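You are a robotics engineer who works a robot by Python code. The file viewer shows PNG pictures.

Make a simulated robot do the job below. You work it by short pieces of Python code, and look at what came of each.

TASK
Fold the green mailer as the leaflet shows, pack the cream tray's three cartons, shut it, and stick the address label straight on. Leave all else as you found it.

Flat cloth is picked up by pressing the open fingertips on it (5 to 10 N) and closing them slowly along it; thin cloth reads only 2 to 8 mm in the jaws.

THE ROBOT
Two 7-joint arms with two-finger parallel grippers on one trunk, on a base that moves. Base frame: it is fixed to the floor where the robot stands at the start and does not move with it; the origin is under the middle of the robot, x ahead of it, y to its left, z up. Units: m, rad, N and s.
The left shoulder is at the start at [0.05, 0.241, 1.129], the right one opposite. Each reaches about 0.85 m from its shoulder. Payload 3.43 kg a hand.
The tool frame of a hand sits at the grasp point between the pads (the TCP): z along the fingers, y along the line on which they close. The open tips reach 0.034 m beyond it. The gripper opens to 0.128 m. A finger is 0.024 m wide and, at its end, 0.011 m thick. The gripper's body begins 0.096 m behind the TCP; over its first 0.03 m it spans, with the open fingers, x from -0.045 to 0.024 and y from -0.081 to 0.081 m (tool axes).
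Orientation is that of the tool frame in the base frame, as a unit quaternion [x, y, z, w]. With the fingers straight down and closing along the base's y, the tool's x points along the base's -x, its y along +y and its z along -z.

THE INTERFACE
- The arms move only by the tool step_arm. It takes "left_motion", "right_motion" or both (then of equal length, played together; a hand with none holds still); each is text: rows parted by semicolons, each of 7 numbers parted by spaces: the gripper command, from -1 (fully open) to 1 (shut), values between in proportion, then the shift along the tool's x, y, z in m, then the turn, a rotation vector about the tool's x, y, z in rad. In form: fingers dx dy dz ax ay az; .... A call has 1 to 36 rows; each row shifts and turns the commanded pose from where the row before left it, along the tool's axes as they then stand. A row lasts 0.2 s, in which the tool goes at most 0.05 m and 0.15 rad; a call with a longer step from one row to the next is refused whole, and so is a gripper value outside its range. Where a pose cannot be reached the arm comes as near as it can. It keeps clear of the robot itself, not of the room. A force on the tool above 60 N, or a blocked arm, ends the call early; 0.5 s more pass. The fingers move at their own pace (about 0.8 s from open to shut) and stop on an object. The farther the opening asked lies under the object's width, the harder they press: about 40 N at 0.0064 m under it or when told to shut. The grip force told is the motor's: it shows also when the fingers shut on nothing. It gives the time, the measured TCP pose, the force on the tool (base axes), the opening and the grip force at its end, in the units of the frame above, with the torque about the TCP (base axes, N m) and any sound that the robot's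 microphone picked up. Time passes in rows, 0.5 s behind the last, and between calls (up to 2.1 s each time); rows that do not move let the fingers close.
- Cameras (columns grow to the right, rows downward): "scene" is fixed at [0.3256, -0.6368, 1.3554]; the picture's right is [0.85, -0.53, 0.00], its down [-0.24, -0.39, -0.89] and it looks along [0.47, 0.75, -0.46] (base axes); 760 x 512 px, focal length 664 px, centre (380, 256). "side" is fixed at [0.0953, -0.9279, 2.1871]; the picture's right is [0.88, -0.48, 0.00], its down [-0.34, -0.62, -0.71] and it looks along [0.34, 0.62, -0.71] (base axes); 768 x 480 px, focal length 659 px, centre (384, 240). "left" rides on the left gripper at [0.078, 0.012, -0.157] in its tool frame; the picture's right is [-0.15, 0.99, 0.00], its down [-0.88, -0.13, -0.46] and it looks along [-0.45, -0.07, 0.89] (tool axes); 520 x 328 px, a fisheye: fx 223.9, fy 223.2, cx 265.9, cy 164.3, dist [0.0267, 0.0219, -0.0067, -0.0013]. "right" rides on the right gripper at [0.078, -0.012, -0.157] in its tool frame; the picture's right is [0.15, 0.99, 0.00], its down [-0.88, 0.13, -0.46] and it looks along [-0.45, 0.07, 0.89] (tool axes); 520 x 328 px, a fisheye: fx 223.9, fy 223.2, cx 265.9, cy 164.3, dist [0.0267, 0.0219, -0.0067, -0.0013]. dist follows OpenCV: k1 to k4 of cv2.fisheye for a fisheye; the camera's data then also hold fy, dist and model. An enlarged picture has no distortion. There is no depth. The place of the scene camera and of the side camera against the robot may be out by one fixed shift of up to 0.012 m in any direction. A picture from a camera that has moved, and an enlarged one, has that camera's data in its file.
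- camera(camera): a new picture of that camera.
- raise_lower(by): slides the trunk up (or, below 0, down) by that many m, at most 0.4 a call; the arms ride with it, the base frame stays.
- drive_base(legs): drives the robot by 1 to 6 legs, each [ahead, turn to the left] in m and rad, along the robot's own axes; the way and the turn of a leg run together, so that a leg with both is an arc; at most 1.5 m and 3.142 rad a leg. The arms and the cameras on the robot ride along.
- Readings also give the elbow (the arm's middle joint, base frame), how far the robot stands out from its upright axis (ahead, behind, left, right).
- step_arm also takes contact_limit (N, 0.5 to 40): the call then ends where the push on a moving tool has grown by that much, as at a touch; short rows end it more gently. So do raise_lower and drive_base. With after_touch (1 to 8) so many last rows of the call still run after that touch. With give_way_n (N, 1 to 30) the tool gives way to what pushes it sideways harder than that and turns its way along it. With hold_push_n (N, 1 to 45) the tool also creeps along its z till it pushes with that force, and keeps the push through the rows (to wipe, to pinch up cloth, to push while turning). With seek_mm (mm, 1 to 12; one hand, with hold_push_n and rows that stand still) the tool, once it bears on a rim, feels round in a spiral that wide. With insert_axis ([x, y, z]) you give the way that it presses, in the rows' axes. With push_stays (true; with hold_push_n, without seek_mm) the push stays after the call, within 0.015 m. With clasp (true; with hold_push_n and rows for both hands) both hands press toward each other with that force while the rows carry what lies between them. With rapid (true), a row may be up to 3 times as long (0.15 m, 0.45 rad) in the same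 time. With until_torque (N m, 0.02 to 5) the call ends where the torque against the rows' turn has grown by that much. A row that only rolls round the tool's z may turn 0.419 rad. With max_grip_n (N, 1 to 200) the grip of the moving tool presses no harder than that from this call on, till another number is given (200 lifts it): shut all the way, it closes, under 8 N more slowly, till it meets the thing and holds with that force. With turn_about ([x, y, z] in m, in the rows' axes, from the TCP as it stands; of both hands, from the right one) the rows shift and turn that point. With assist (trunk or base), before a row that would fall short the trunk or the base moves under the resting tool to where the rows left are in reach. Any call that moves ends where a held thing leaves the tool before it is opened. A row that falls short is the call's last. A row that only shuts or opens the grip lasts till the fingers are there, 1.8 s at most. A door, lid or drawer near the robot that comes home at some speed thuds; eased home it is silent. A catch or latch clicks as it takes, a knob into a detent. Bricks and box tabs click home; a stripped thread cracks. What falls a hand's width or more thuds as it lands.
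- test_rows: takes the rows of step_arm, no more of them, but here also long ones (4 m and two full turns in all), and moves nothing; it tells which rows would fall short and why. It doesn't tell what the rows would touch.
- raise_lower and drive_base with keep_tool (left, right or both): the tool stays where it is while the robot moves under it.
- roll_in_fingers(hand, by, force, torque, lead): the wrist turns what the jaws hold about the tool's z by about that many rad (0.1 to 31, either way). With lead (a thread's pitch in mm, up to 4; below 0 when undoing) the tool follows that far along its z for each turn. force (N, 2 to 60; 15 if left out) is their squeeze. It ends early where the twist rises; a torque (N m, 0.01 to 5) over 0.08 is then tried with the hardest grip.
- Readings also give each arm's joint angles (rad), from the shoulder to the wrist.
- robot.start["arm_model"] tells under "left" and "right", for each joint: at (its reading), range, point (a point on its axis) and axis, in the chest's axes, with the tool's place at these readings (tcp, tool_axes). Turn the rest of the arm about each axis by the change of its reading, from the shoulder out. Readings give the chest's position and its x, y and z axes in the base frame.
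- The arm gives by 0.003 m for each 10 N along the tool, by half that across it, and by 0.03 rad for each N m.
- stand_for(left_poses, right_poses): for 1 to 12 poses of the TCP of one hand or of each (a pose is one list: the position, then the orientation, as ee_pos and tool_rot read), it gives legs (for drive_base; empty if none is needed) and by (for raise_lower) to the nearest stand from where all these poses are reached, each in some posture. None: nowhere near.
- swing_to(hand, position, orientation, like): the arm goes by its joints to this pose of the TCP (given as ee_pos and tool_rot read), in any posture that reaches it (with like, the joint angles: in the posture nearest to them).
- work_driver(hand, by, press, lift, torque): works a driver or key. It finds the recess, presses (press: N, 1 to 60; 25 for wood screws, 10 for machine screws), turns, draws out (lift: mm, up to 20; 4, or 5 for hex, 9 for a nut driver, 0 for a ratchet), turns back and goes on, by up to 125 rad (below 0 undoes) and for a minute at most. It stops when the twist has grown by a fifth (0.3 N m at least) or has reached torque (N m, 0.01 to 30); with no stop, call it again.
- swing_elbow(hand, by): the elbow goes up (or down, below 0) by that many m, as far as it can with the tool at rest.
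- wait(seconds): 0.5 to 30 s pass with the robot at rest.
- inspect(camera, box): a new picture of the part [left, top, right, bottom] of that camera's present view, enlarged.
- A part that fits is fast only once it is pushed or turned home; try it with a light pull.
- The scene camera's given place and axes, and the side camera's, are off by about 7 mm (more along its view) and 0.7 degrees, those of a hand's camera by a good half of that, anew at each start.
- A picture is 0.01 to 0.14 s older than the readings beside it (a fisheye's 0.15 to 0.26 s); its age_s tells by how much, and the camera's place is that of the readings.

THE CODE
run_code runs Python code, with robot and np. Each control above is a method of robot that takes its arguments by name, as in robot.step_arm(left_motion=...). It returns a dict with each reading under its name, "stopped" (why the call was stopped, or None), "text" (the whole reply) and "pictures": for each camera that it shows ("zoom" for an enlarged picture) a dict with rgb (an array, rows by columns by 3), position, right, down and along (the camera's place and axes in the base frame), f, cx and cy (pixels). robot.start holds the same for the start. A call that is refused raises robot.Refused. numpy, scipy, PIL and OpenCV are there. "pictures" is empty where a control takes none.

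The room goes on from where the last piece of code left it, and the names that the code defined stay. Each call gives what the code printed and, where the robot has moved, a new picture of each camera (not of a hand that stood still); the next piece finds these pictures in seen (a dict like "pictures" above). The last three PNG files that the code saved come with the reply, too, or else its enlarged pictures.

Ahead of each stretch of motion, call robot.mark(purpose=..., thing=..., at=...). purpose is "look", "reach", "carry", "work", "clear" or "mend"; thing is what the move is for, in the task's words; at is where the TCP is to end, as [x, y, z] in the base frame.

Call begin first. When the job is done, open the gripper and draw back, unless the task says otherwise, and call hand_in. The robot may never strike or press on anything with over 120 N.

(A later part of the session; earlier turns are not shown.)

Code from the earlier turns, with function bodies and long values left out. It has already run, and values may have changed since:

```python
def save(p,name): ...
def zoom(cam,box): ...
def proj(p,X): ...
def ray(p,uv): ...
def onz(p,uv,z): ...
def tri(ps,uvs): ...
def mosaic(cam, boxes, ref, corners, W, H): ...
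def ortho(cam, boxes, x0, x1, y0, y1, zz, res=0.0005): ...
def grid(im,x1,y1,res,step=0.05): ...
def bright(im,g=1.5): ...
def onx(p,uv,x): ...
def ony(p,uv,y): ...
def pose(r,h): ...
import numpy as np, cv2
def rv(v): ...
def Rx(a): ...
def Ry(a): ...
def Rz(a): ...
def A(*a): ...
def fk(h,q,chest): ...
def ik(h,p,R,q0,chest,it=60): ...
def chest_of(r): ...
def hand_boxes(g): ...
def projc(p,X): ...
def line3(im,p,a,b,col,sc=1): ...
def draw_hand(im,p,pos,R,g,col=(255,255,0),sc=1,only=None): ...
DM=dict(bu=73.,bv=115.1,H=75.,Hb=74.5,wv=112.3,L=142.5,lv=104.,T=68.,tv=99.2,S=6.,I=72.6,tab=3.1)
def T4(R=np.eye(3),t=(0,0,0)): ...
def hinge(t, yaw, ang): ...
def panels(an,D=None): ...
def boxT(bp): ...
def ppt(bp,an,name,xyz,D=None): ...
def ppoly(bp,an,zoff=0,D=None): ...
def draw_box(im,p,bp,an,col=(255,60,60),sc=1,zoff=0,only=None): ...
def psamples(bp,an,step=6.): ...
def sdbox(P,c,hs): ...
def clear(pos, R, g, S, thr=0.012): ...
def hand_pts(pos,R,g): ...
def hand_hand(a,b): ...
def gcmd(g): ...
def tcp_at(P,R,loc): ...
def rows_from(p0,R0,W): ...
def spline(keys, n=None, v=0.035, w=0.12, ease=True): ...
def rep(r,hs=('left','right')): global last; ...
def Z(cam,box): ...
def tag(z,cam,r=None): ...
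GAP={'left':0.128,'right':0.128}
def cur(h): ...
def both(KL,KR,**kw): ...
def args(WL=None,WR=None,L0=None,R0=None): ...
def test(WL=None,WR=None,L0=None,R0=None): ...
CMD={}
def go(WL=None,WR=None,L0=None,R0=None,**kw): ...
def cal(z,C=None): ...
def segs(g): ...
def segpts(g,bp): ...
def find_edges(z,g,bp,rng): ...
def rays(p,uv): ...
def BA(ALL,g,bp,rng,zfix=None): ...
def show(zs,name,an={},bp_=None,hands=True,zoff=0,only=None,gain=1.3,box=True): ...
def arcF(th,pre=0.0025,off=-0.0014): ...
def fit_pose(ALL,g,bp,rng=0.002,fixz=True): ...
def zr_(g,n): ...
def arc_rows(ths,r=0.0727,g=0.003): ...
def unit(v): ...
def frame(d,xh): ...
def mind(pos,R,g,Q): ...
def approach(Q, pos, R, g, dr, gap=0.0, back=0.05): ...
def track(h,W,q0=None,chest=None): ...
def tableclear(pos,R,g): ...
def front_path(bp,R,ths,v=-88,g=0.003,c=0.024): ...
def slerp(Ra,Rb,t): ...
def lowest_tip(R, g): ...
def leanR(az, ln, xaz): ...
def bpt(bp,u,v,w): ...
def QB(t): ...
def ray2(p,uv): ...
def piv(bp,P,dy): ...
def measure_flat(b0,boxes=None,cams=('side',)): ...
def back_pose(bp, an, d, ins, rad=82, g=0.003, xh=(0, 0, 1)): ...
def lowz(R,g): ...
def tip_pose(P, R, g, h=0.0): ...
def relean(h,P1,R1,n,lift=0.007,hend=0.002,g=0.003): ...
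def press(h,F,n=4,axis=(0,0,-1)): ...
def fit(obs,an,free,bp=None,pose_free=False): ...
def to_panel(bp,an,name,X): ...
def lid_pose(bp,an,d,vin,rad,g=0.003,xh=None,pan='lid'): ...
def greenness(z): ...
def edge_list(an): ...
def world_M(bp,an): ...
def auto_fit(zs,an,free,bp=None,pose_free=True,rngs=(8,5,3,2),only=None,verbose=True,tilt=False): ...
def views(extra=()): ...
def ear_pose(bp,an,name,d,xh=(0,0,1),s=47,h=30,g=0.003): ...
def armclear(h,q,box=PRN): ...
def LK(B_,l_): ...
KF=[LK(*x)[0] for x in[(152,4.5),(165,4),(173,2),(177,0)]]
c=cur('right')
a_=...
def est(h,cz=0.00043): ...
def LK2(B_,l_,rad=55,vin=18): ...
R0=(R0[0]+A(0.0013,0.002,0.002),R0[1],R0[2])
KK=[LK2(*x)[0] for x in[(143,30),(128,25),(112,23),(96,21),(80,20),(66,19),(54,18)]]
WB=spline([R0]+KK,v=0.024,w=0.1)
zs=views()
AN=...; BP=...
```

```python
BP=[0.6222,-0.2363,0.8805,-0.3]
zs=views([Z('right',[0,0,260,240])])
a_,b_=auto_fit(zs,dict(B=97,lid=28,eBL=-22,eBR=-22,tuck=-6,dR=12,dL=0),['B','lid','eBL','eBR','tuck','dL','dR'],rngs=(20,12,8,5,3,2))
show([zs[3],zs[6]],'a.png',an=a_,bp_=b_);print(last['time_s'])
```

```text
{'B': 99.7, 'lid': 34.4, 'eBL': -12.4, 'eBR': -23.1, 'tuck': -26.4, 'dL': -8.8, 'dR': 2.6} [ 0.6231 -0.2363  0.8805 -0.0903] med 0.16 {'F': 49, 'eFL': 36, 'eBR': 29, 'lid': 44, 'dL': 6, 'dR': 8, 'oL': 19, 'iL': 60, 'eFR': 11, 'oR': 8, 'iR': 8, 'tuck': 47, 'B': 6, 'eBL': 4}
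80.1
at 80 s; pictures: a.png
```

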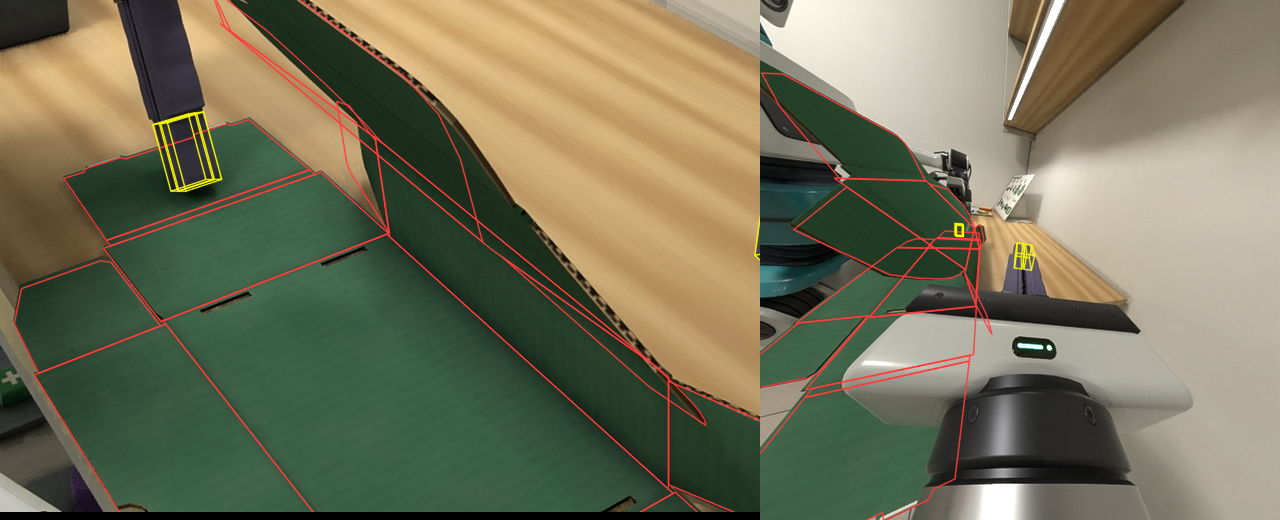

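```python
BP=b_
zs=[Z('scene',[290,190,660,512]),Z('side',[385,265,545,435]),Z('right',[10,0,130,130]),Z('right',[10,70,210,220]),Z('right',[130,60,230,180]),Z('left',[30,100,200,240])]
for B0,l0 in[(99,22),(99,28),(95,25)]:
    a_,b_=auto_fit(zs,dict(B=B0,lid=l0,eBL=-22,eBR=-23,tuck=-6,dR=12,dL=0),['B','lid','eBL','eBR','tuck','dL','dR'],rngs=(14,8,5,3,2),pose_free=False)
show(zs[:2],'a.png',an=a_,hands=False);show(zs[2:5],'b.png',an=a_,hands=False);show(zs[5:],'c.png',an=a_,hands=False)
```

```text
{'B': 99.7, 'lid': 28.2, 'eBL': -18.1, 'eBR': -22.9, 'tuck': -3.7, 'dL': 0.1, 'dR': 8.5} [ 0.6231 -0.2363  0.8805 -0.0903] med 0.32 {'F': 45, 'B': 9, 'eFL': 16, 'eBR': 21, 'oL': 12, 'iL': 39, 'lid': 27, 'dL': 38, 'dR': 17, 'oR': 13, 'iR': 26, 'eBL': 45, 'tuck': 49, 'base': 13, 'eFR': 12}
{'B': 99.7, 'lid': 28.2, 'eBL': -18.1, 'eBR': -22.9, 'tuck': -3.8, 'dL': 0.1, 'dR': 8.5} [ 0.6231 -0.2363  0.8805 -0.0903] med 0.32 {'F': 45, 'B': 9, 'eFL': 16, 'eBR': 21, 'oL': 12, 'iL': 39, 'lid': 26, 'dL': 38, 'dR': 17, 'oR': 13, 'iR': 26, 'eBL': 45, 'tuck': 49, 'base': 13, 'eFR': 12}
{'B': 97.7, 'lid': 21.2, 'eBL': -16.8, 'eBR': -20.7, 'tuck': -6.0, 'dL': 11.9, 'dR': 26.5} [ 0.6231 -0.2363  0.8805 -0.0903] med 0.43 {'F': 45, 'eFL': 16, 'eBR': 23, 'dL': 6, 'oL': 11, 'iL': 39, 'B': 31, 'dR': 13, 'oR': 13, 'iR': 26, 'eBL': 42, 'lid': 17, 'base': 13, 'eFR': 12}
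at 80 s; pictures: a.png, b.png, c.png
```

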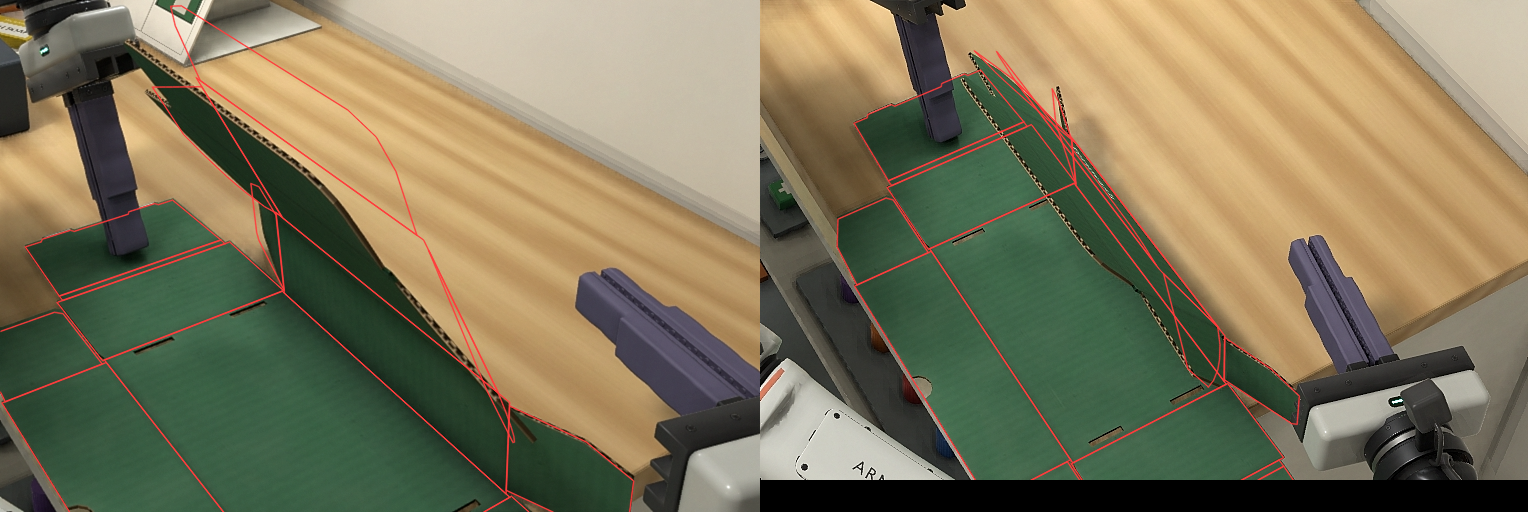

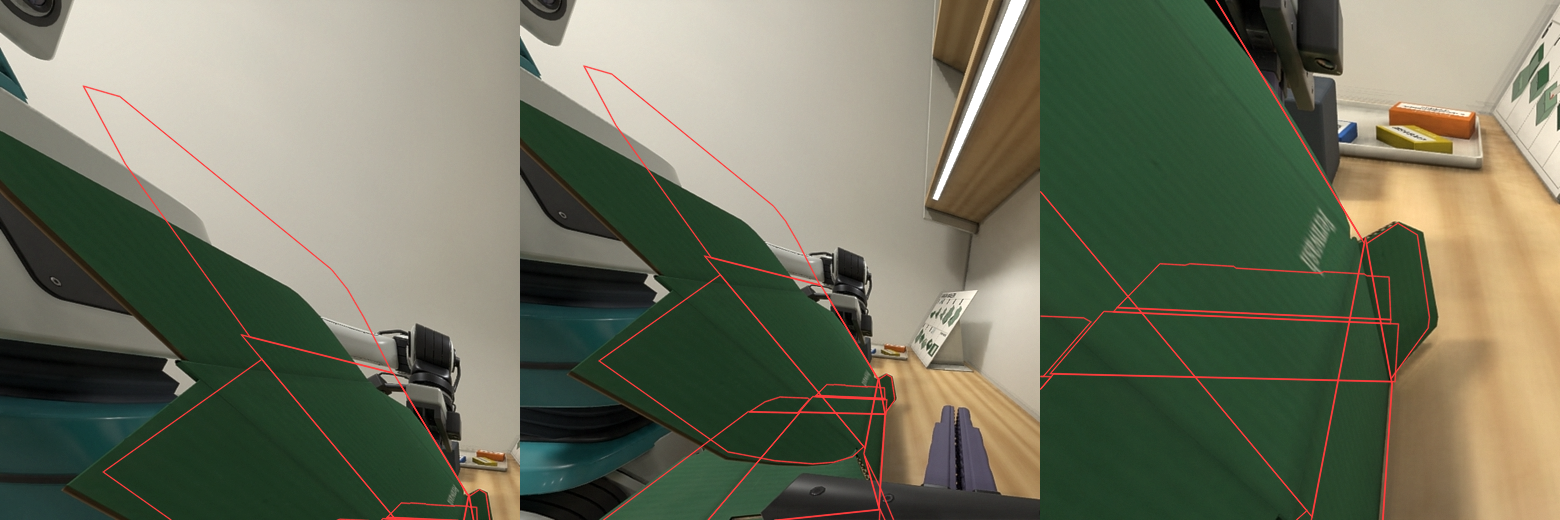

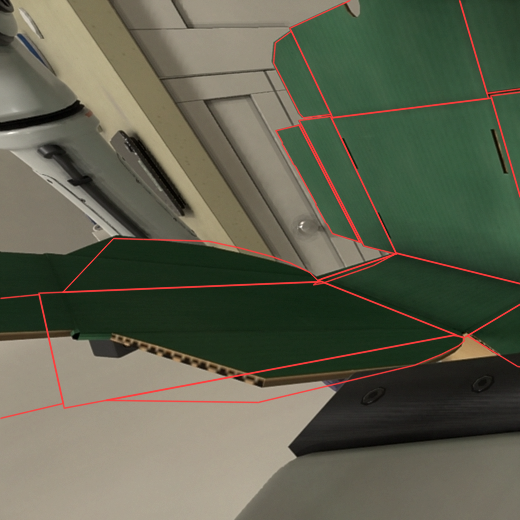

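```python
AN=dict(B=99.7,lid=28.2,eBL=-20,eBR=-22.9,tuck=-3.8,dL=0,dR=8.5)
def lid_pinch(bp,an,l=55,vin=22,gam=0,extra=0,g=0.005,off=0):
    M=panels(an)['lid'][0];Rb=Rz(bp[3]);up=Rb@M[:3,0];n=Rb@M[:3,2];v=Rb@A(0,1,0)
    c_,s_=np.cos(np.radians(gam)),np.sin(np.radians(gam))
    R=frame(v*c_-up*s_,up);R=rv(v*np.radians(extra))@R
    tip=ppt(bp,an,'lid',(l,-(DM['lv']-vin),off))
    return (tcp_at(tip,R,(0,0,0.034)),R,g)
for B_,l_,gam,ex in[(99.7,28.2,10,0),(100,10,10,8),(100,-10,10,8),(100,-25,10,8),(100,-25,0,8),(92,-25,0,8)]:
    an=dict(AN,B=B_,lid=l_,dR=0);w=lid_pinch(BP,an,gam=gam,extra=ex)
    q,e=ik('right',w[0],w[1],last['right_joint angles'],chest_of(last));S=psamples(BP,an,4.)
    print(B_,l_,gam,w[0].round(3),q.round(2),round(e,4),[(float(a),b,c) for a,b,c in clear(*w,S,0.02) if c not in('lid','dR')][:3])
w=lid_pinch(BP,AN,gam=10,vin=-85,g=0.04);q,e=ik('right',w[0],w[1],last['right_joint angles'],chest_of(last));print(q.round(2),e)
```

```text
99.7 28.2 10 [ 0.645 -0.35   1.001] [ 0.71  1.37 -0.85  1.35 -0.25  1.51 -2.39] 0.0 []
100 10 10 [ 0.662 -0.35   1.01 ] [ 0.91  1.27 -0.95  1.22 -0.34  1.62 -1.87] 0.0 []
100 -10 10 [ 0.683 -0.35   1.013] [ 1.06  1.15 -1.04  1.04 -0.39  1.74 -1.51] 0.0 []
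100 -25 10 [ 0.698 -0.35   1.011] [ 1.15  1.04 -1.1   0.87 -0.41  1.84 -1.27] 0.0001 []
100 -25 0 [ 0.696 -0.351  1.006] [ 1.01  1.07 -1.05  0.91 -0.25  1.78 -1.32] 0.0 []
92 -25 0 [ 0.714 -0.351  1.004] [ 1.07  0.99 -1.08  0.78 -0.27  1.83 -1.18] 0.0001 []
[ 0.91  1.22 -0.87  0.78 -0.39  1.95 -2.41] 1.9727728012178173e-05
at 80 s; pictures: none, as the robot has not moved
```

```python
c=cur('right');S=psamples(BP,AN,4.)
K3=lid_pinch(BP,AN,gam=10,g=0.044,off=2)
K2=lid_pinch(BP,AN,gam=14,vin=-80,g=0.044,off=6);K2=(K2[0]+A(-0.004,0.001,0),Rz(-8)@K2[1],0.044)
K1=(A(0.70,-0.447,1.005),slerp(c[1],K2[1],0.55),0.044)
K25=lid_pinch(BP,AN,gam=12,vin=-35,g=0.044,off=5)
WR=spline([(c[0],c[1],0.044),K1,K2,K25,K3],v=0.03)
for w,t in zip(WR,track('right',WR)): print(w[0].round(3),[(float(a),b,c) for a,b,c in clear(*w,S,0.02)[:2]],round(t[1],4),t[0].round(2))
t_=test(WR=WR)
```

```text
[ 0.761 -0.368  0.985] [] 0.0 [ 1.    1.01 -0.98  0.8  -0.35  1.59 -1.73]
[ 0.75  -0.395  0.992] [] 0.0 [ 1.03  1.03 -0.97  0.74 -0.37  1.67 -1.8 ]
[ 0.734 -0.422  0.999] [] 0.0 [ 1.04  1.06 -0.96  0.69 -0.39  1.74 -1.89]
[ 0.717 -0.44   1.004] [] 0.0 [ 1.02  1.12 -0.94  0.7  -0.39  1.77 -1.98]
[ 0.697 -0.447  1.005] [] 0.0 [ 0.96  1.2  -0.92  0.81 -0.36  1.75 -2.07]
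[ 0.668 -0.449  1.003] [(8.2, 'tip-1', 'dR')] 0.0001 [ 0.83  1.33 -0.9   0.98 -0.29  1.68 -2.22]
[ 0.641 -0.45   1.   ] [(13.4, 'tip-1', 'dR')] 0.0 [ 0.71  1.45 -0.89  1.11 -0.2   1.62 -2.39]
[ 0.635 -0.446  0.999] [(17.7, 'tip-1', 'dR')] 0.0 [ 0.71  1.45 -0.89  1.12 -0.21  1.64 -2.46]
[ 0.64  -0.412  0.999] [(16.3, 'tip-1', 'dR')] 0.0 [ 0.75  1.38 -0.88  1.15 -0.27  1.67 -2.42]
[ 0.642 -0.383  0.999] [(14.6, 'fin-1', 'dR'), (15.7, 'tip-1', 'dR')] 0.0 [ 0.74  1.37 -0.88  1.24 -0.26  1.61 -2.41]
[ 0.643 -0.36   0.999] [(13.4, 'fin-1', 'dR'), (18.0, 'tip-1', 'dR')] 0.0 [ 0.73  1.38 -0.88  1.32 -0.24  1.54 -2.41]
[ 0.643 -0.35   0.999] [(13.0, 'fin-1', 'dR'), (18.5, 'tip+1', 'dR')] 0.0002 [ 0.72  1.38 -0.88  1.35 -0.24  1.51 -2.41]
TEST: every row is in reach
at 80 s; pictures: scene, side
```

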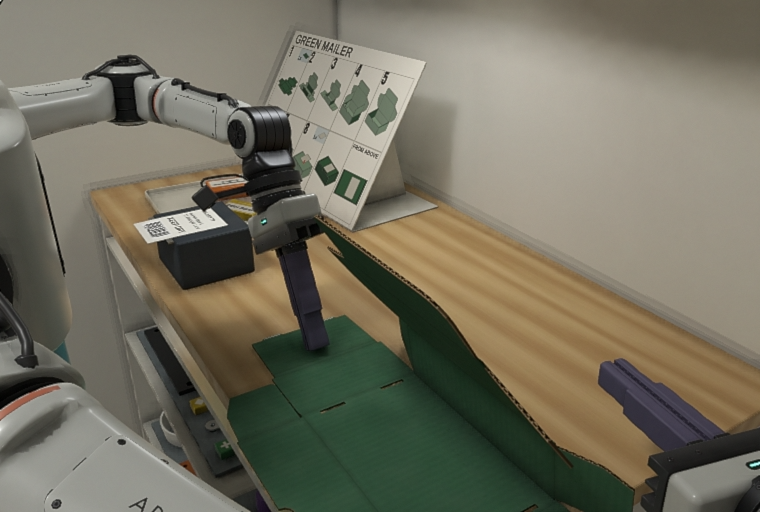

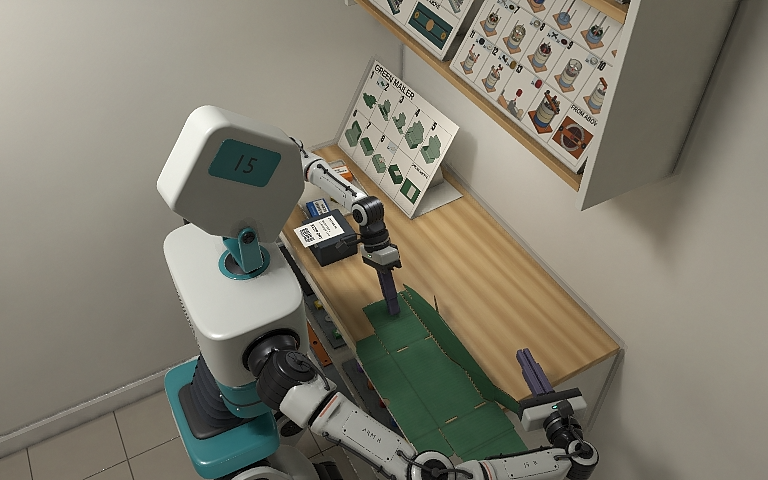

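```python
K3=lid_pinch(BP,AN,l=44,gam=8,g=0.044,off=1.5)
K25=lid_pinch(BP,AN,l=48,gam=11,vin=-35,g=0.044,off=5)
WR=spline([(c[0],c[1],0.044),K1,K2,K25,K3],v=0.03)
robot.mark(purpose="mend",thing="green mailer: pinch the bent lid",at=K3[0].tolist())
go(WR=WR)
zs=[Z('scene',[290,190,660,512]),Z('side',[385,265,545,435]),Z('right',[150,20,400,230]),Z('left',[30,100,200,240])]
AN,BP=auto_fit(zs,AN,['B','lid','eBL','eBR','tuck','dL','dR'],rngs=(6,4,3,2),pose_free=False)
show(zs[1:3],'a.png',an=AN)
print(clear(*cur('right'),psamples(BP,AN,3.),0.03)[:6])
```

```text
t 82.8 stopped: None
  left pos [ 0.6209 -0.0106  0.9149] z [-0.005 -0.507 -0.862] x [-1.    -0.     0.006] F [-3.5, 6.3, 31.0] M [-0.01, 0.07, 0.05] gap 0.0022 gf 0.1 q [ 1.52  0.59 -1.56  1.94  1.67 -1.05  1.31]
  right pos [ 0.6513 -0.3514  0.9887] z [ 0.089  0.99  -0.111] x [-0.606  0.142  0.782] F [-0.3, -0.1, -0.3] M [0.03, -0.01, 0.02] gap 0.0439 gf 0.1 q [ 0.76  1.32 -0.91  1.28 -0.25  1.55 -2.42]
  > right joints allow a turn about the tool's z of: [5.585, -0.524]
  > stops so far: 1
  chest [0.2178, 0.0008, 1.1323] [0.2216, 0.0049, 0.003]
  err right [ 0.2 -1.3 -1.5] [-0.05  0.11 -0.1 ]
{'B': 99.6, 'lid': 28.0, 'eBL': -15.9, 'eBR': -23.2, 'tuck': -5.1, 'dL': 0.7, 'dR': 9.6} [ 0.6231 -0.2363  0.8805 -0.0903] med 0.34 {'F': 43, 'B': 16, 'eFL': 20, 'eBL': 5, 'eBR': 12, 'tuck': 16, 'oL': 15, 'iL': 63, 'lid': 24, 'dL': 19, 'dR': 17, 'oR': 9, 'eFR': 12, 'iR': 23}
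[(np.float64(12.7), 'fin-1', 'dR'), (np.float64(17.8), 'tip+1', 'dR'), (np.float64(17.8), 'tip+1', 'lid'), (np.float64(19.1), 'tip-1', 'dR'), (np.float64(20.7), 'fin+1', 'dR'), (np.float64(23.1), 'tip-1', 'lid')]
at 83 s; pictures: scene, right, side, a.png
```

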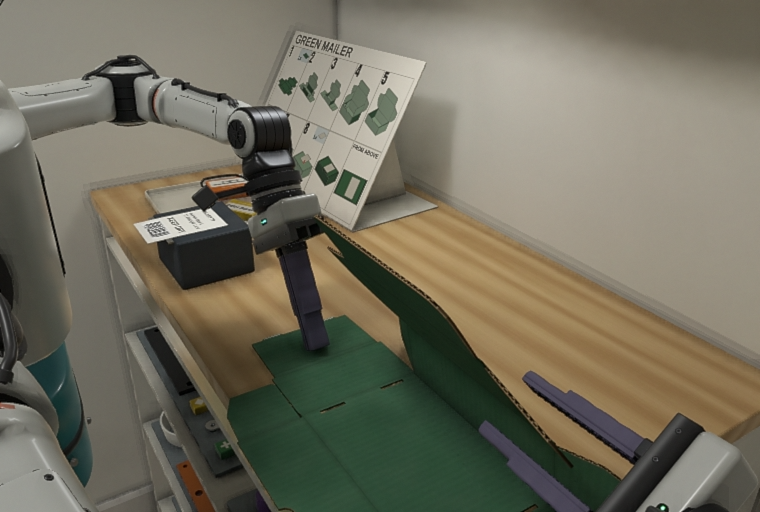

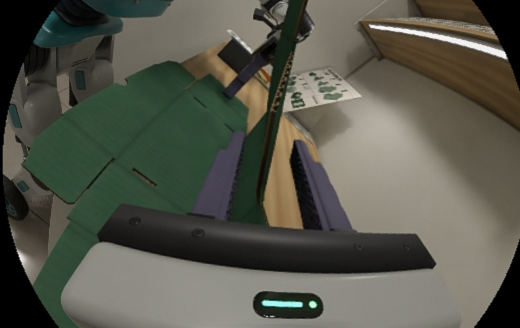

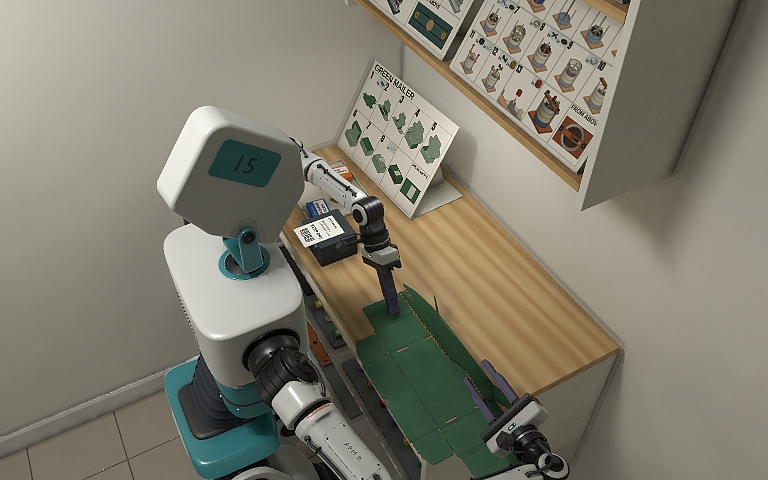

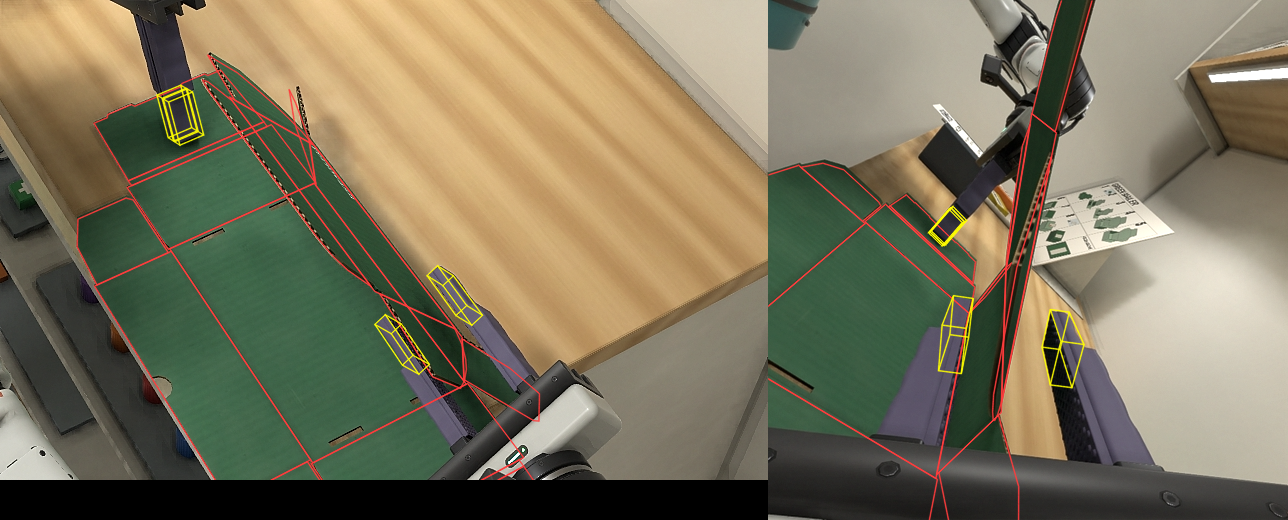

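```python
c=cur('right')
KK=[lid_pinch(BP,dict(AN,B=B_,lid=l_),l=44,gam=gm,extra=ex) for B_,l_,gm,ex in[(99.6,28,8,0),(97,14,6,6),(93,-2,4,8),(90,-14,2,8),(88,-24,0,8)]]
WR=[(c[0],c[1],0.005),KK[0],KK[0]]+spline(KK,v=0.014,w=0.11)
print(len(WR),[round(float(t[0][3]),2) for t in track('right',WR)]);t_=test(WR=WR)
robot.mark(purpose="mend",thing="green mailer: bend the lid back",at=KK[-1][0].tolist())
go(WR=WR+[WR[-1]]*2)
zs=views()
AN,BP=auto_fit(zs,dict(AN,B=88,lid=-24,dR=0),['B','lid','eBL','eBR','tuck','dL','dR'],rngs=(16,10,6,4,2))
show([zs[0],zs[4]],'a.png',an=AN)
```

```text
17 [1.27, 1.27, 1.27, 1.26, 1.24, 1.21, 1.17, 1.13, 1.08, 1.03, 0.98, 0.93, 0.88, 0.82, 0.78, 0.75, 0.73]
TEST: every row is in reach
t 86.1 stopped: stopped in row 11 (right hand): the held thing left the tool; the commanded pose is now the measured one
  left pos [ 0.621  -0.0106  0.9149] z [-0.006 -0.509 -0.861] x [-1.     0.002  0.006] F [-4.0, 3.9, 31.4] M [-0.07, 0.1, -0.05] gap 0.0021 gf 0.0 q [ 1.52  0.59 -1.56  1.94  1.67 -1.05  1.31]
  right pos [ 0.6783 -0.3509  1.002 ] z [ 0.017  0.996 -0.092] x [-0.082  0.093  0.992] F [0.9, 1.9, 0.1] M [0.0, -0.06, -0.06] gap 0.0047 gf 3.0 q [ 0.96  1.17 -1.02  1.08 -0.3   1.7  -1.79]
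  > right joints allow a turn about the tool's z of: [5.061, -1.396]
  > stops so far: 1
  > stopped in row 11 (right hand): the held thing left the tool; the commanded pose is now the measured one
  chest [0.2179, 0.0009, 1.1319] [0.2216, 0.0049, 0.003]
  err right [-38.1  -0.3   8.8] [ -5.45 -38.73   0.95]
{'B': 99.7, 'lid': -3.4, 'eBL': -23.2, 'eBR': -29.1, 'tuck': -0.2, 'dL': -28.5, 'dR': -1.1} [ 0.6227 -0.2364  0.8805 -0.1769] med 0.17 {'F': 44, 'B': 9, 'eFL': 36, 'lid': 14, 'tuck': 83, 'dR': 47, 'oL': 31, 'iL': 69, 'eFR': 12, 'eBR': 6, 'oR': 3, 'iR': 6}
at 86 s; pictures: scene, right, side, a.png
```

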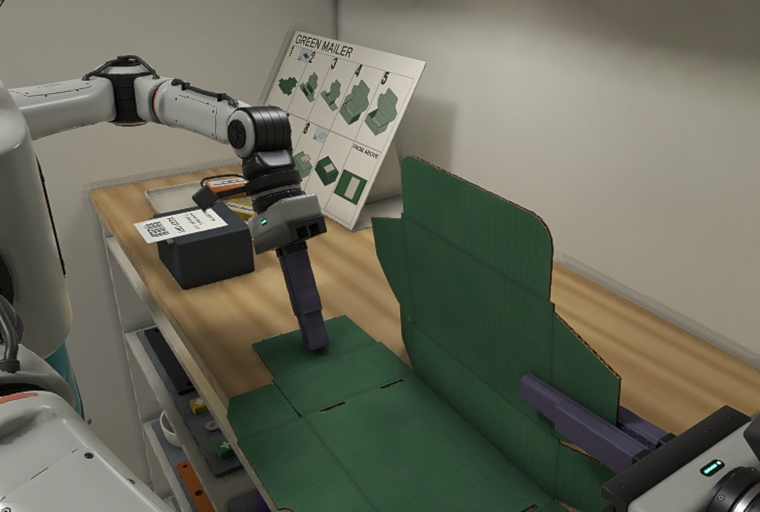

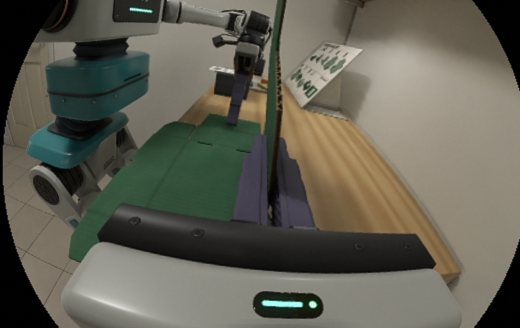

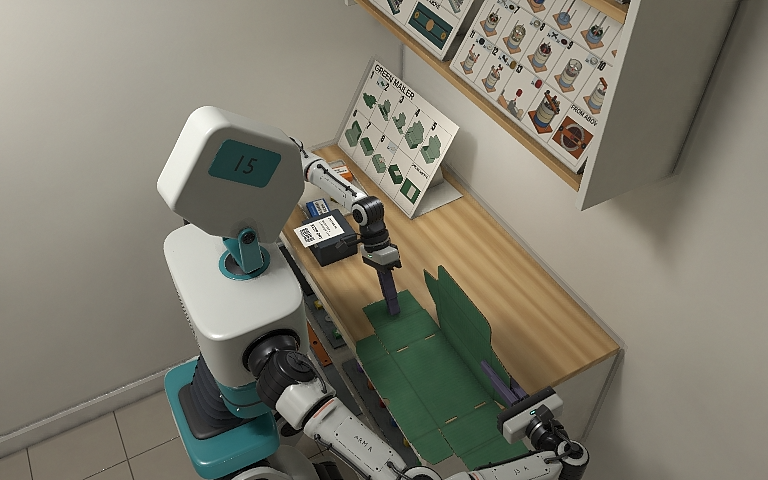

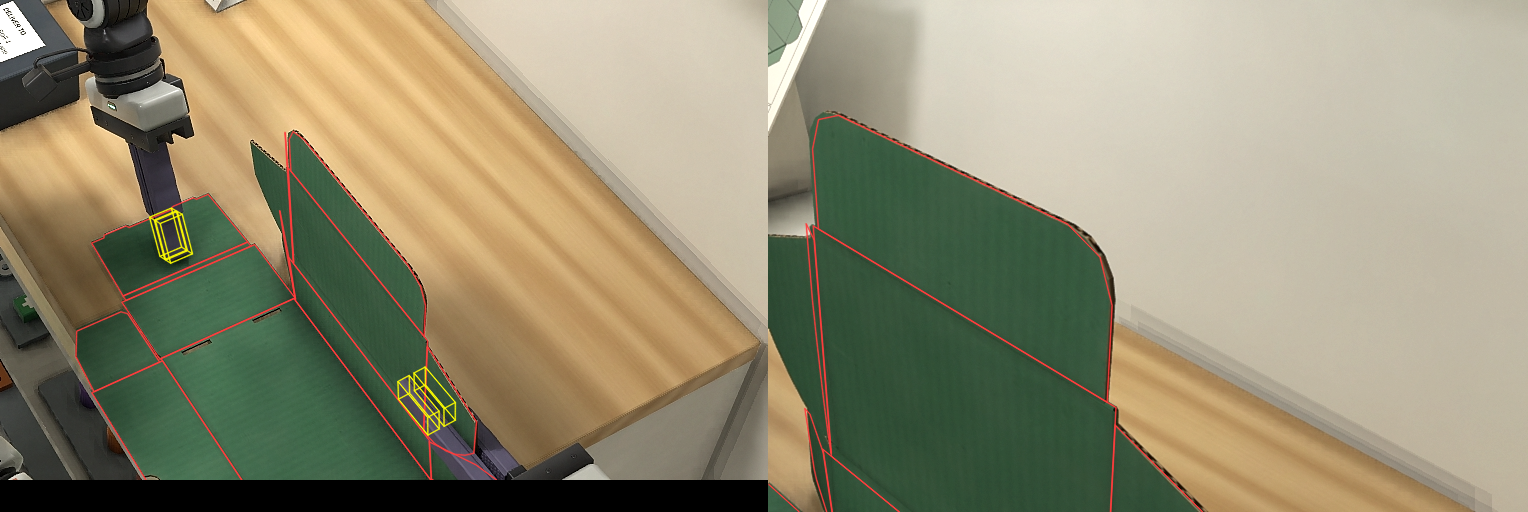

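```python
AN.update(dL=0,eBR=-23,eBL=-23);GAP['right']=0.005
c=cur('right')
KK=[c]+[lid_pinch(BP,dict(AN,B=B_,lid=l_),l=44,gam=gm,extra=ex) for B_,l_,gm,ex in[(97,-12,3,2),(94,-21,1,3)]]
WR=spline(KK,v=0.012,w=0.1)
go(WR=WR+[WR[-1]]*2)
zs=views()
AN,BP=auto_fit(zs,dict(AN,B=94,lid=-21,dR=0),['B','lid','tuck','dL','dR'],rngs=(16,10,6,4,2))
show([zs[0],zs[4]],'a.png',an=AN)
```

```text
t 87.8 stopped: None
  left pos [ 0.6209 -0.0107  0.9149] z [-0.006 -0.509 -0.861] x [-1.     0.002  0.006] F [-2.2, 4.1, 30.5] M [-0.06, 0.08, 0.0] gap 0.0022 gf 0.1 q [ 1.52  0.59 -1.56  1.94  1.67 -1.05  1.31]
  right pos [ 0.7033 -0.3502  0.999 ] z [-0.004  1.    -0.01 ] x [0.331 0.01  0.944] F [2.0, 0.7, 5.3] M [-0.11, -0.12, -0.04] gap 0.0056 gf 5.8 q [ 1.03  1.03 -1.08  0.85 -0.26  1.8  -1.4 ]
  > right joints allow a turn about the tool's z of: [4.712, -1.745]
  > stops so far: 1
  chest [0.2177, 0.001, 1.1319] [0.2216, 0.0049, 0.003]
  err right [1.3 0.6 2.8] [ 0.4  -0.66  0.05]
{'B': 89.3, 'lid': -12.9, 'tuck': -2.3, 'dL': 0.3, 'dR': 0.3} [ 0.6229 -0.2364  0.8805 -0.1514] med 0.29 {'F': 44, 'eFL': 36, 'eBL': 53, 'eBR': 16, 'lid': 12, 'tuck': 73, 'dL': 36, 'dR': 42, 'oL': 30, 'iL': 69, 'eFR': 4, 'oR': 4, 'iR': 6}
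at 88 s; pictures: scene, right, side, a.png
```

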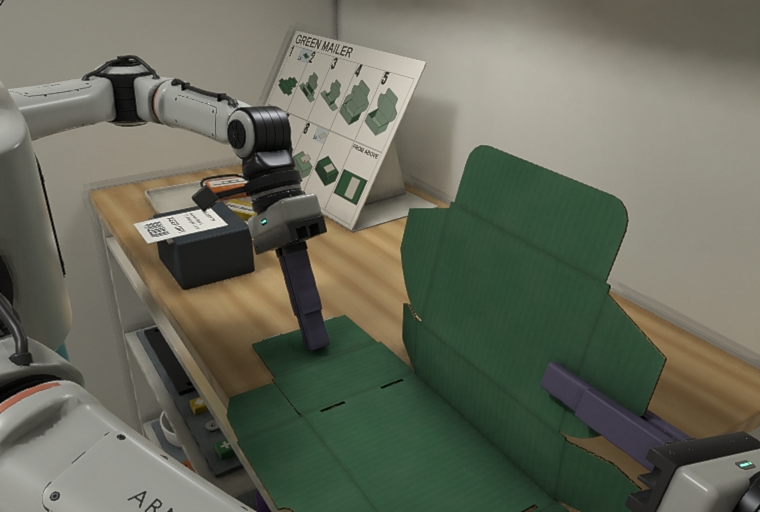

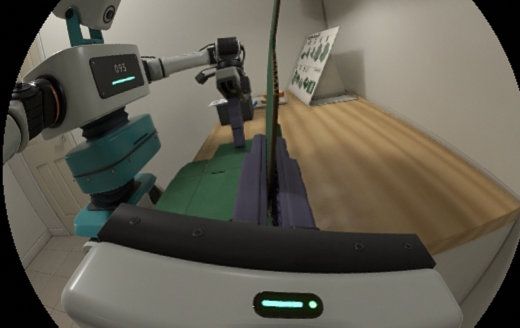

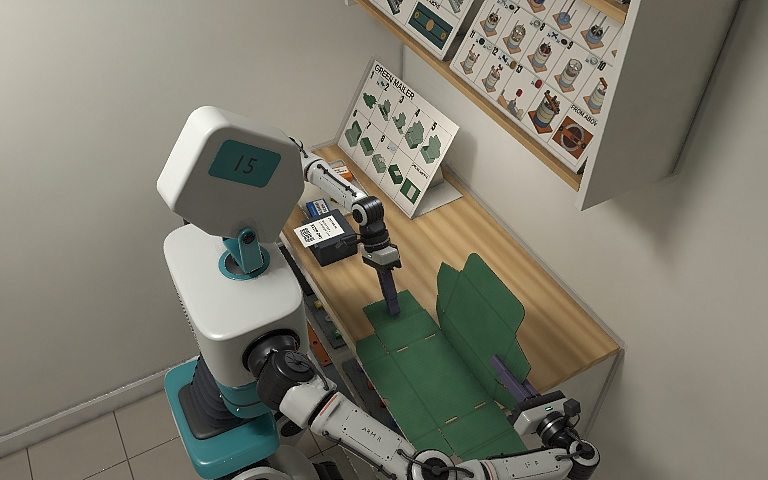

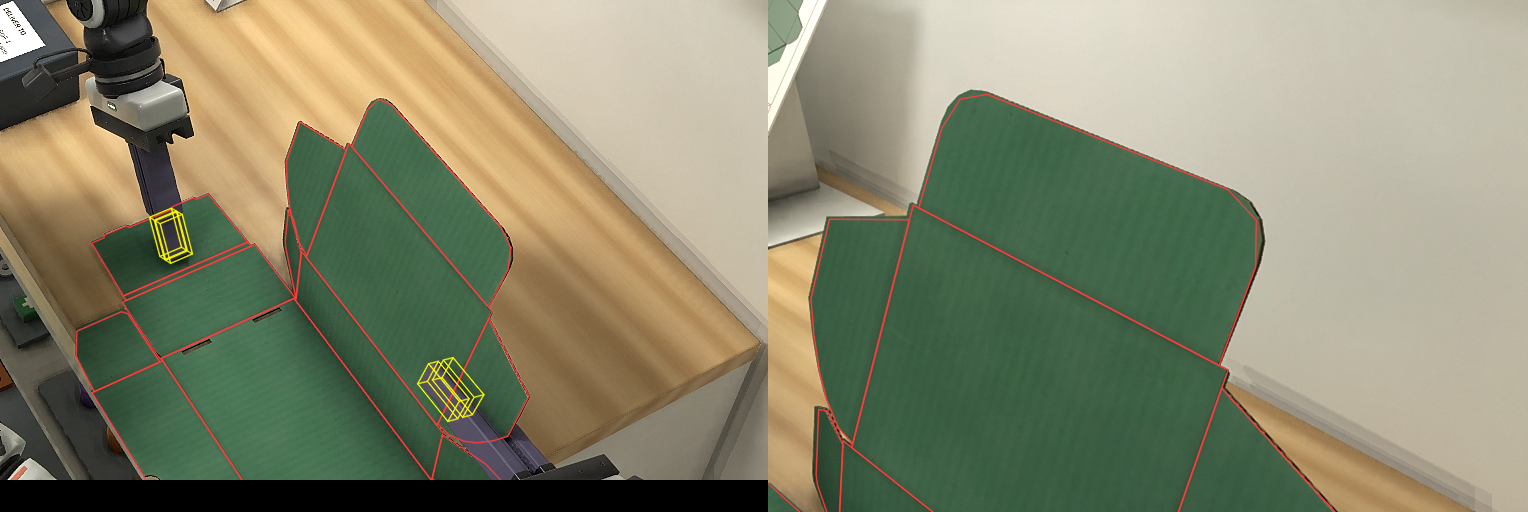

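```python
c=CMD['right']
KK=[c]+[lid_pinch(BP,dict(AN,B=B_,lid=l_),l=46,gam=gm,extra=ex) for B_,l_,gm,ex in[(95,-29,0,8)]]
WR=spline(KK,v=0.012,w=0.08);t_=test(WR=WR,R0=c)
go(WR=WR+[WR[-1]]*2,R0=c)
zs=views()
AN,BP=auto_fit(zs,dict(AN,B=91,lid=-26,dR=0),['B','lid','tuck','dL','dR'],rngs=(16,10,6,4,2))
show([zs[0],zs[4]],'a.png',an=AN)
```

```text
TEST: every row is in reach
t 89.1 stopped: None
  left pos [ 0.621  -0.0107  0.9149] z [-0.005 -0.507 -0.862] x [-1.    -0.     0.006] F [-2.8, 5.1, 30.3] M [-0.02, 0.09, -0.01] gap 0.0022 gf 0.1 q [ 1.52  0.59 -1.56  1.94  1.67 -1.05  1.31]
  right pos [ 0.7102 -0.3507  0.9961] z [ 0.001  1.    -0.004] x [0.525 0.003 0.851] F [3.0, -1.0, 3.1] M [-0.21, -0.25, 0.0] gap 0.0064 gf 9.1 q [ 1.05  1.01 -1.1   0.81 -0.25  1.82 -1.19]
  > right joints allow a turn about the tool's z of: [4.363, -1.92]
  > stops so far: 1
  chest [0.2179, 0.0008, 1.1319] [0.2216, 0.0049, 0.003]
  err right [3.5 0.  0.7] [-0.25 -0.31  0.1 ]
{'B': 90.6, 'lid': -23.9, 'tuck': -2.1, 'dL': 0.7, 'dR': 0.6} [ 0.6229 -0.2365  0.8805 -0.1737] med 0.32 {'F': 43, 'eFL': 36, 'eBR': 26, 'lid': 8, 'tuck': 69, 'dL': 36, 'dR': 42, 'oL': 30, 'iL': 69, 'eFR': 1, 'oR': 7, 'iR': 6, 'eBL': 44, 'B': 2}
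at 89 s; pictures: scene, right, side, a.png
```

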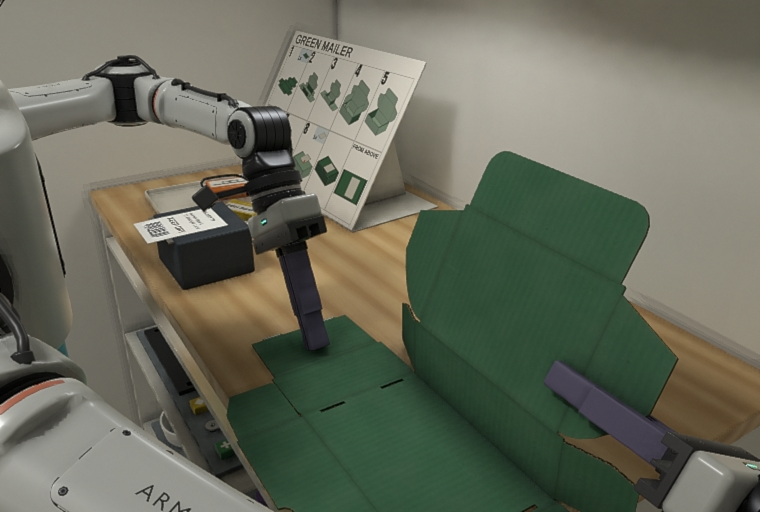

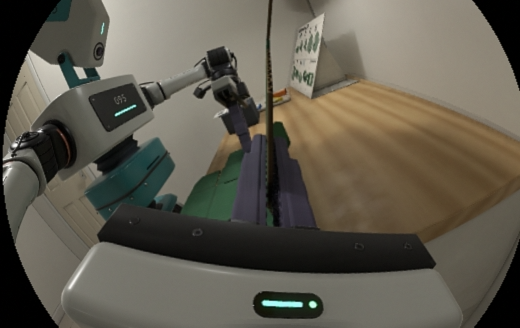

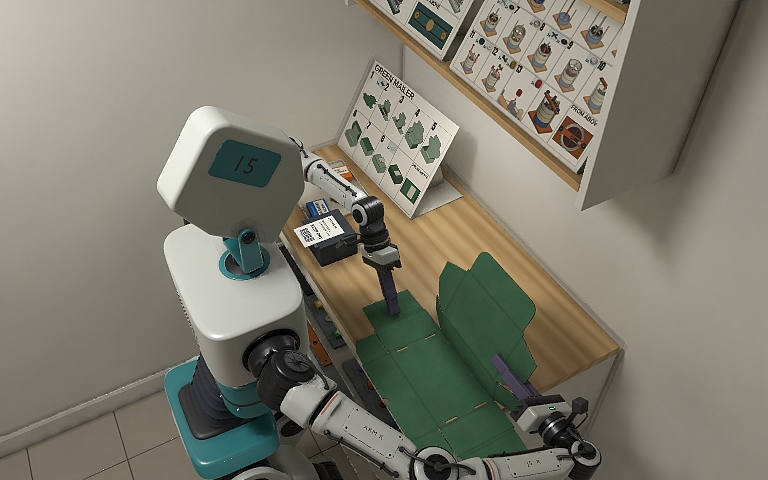

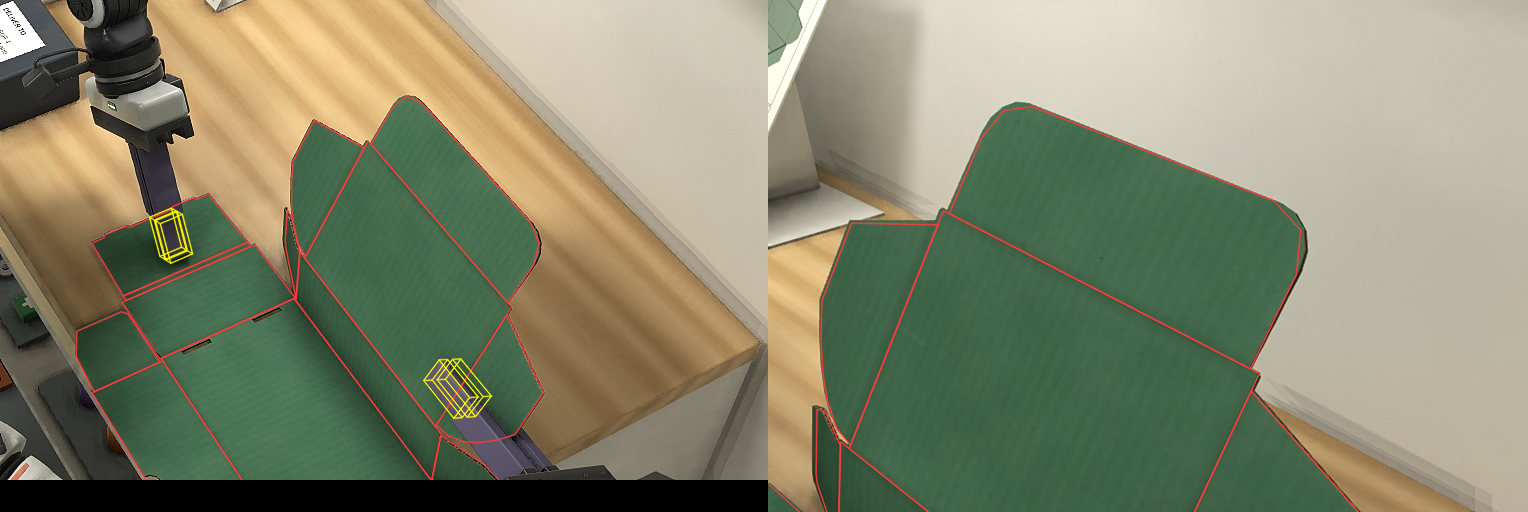

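```python
c=CMD['right']
w1=lid_pinch(BP,dict(AN,B=93,lid=-2),l=46,gam=3,extra=0,g=0.05)
WR=spline([c,w1],v=0.012,w=0.12);WR=[(p,R,0.005 if i<1 else 0.05) for i,(p,R,_) in enumerate(WR)]
robot.mark(purpose="clear",thing="green mailer: lid",at=w1[0].tolist())
go(WR=WR+[WR[-1]],R0=c)
zs=views()
for l0 in(-8,4):
    a_,b_=auto_fit(zs,dict(AN,B=93,lid=l0,dR=2),['B','lid','tuck','dL','dR'],rngs=(20,12,6,4,2))
show([zs[0],zs[4]],'a.png',an=a_)
```

```text
t 90.6 stopped: None
  left pos [ 0.621  -0.0107  0.9149] z [-0.005 -0.507 -0.862] x [-1.    -0.     0.006] F [-3.5, 5.3, 30.9] M [-0.02, 0.06, 0.0] gap 0.0022 gf 0.1 q [ 1.53  0.59 -1.56  1.94  1.67 -1.05  1.31]
  right pos [ 0.6916 -0.3524  1.    ] z [ 0.006  0.999 -0.05 ] x [-0.02   0.05   0.999] F [-0.5, -0.6, -0.1] M [0.0, -0.02, 0.0] gap 0.0501 gf 0.1 q [ 1.    1.1  -1.04  0.97 -0.28  1.75 -1.73]
  > right joints allow a turn about the tool's z of: [4.887, -1.396]
  > stops so far: 1
  chest [0.2164, -0.0001, 1.1302] [0.2216, 0.0049, 0.003]
  err right [ 2.1 -1.6 -1.4] [ 0.14 -0.15 -0.14]
{'B': 86.2, 'lid': -3.8, 'tuck': -2.7, 'dL': -0.2, 'dR': 6.7} [ 0.6227 -0.2362  0.8805 -0.1932] med 0.27 {'F': 44, 'eFL': 36, 'eBL': 54, 'eBR': 8, 'lid': 12, 'tuck': 74, 'dL': 36, 'dR': 42, 'oL': 31, 'iL': 69, 'eFR': 9, 'oR': 3, 'iR': 4}
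{'B': 103.6, 'lid': -9.1, 'tuck': -9.6, 'dL': -205.3, 'dR': -45.6} [ 0.6226 -0.2364  0.8805 -0.199 ] med 0.28 {'F': 44, 'eFL': 36, 'lid': 32, 'tuck': 4, 'dR': 4, 'oL': 29, 'iL': 69, 'eFR': 9, 'oR': 3, 'iR': 4, 'B': 16, 'eBR': 2}
at 91 s; pictures: scene, right, side, a.png
```

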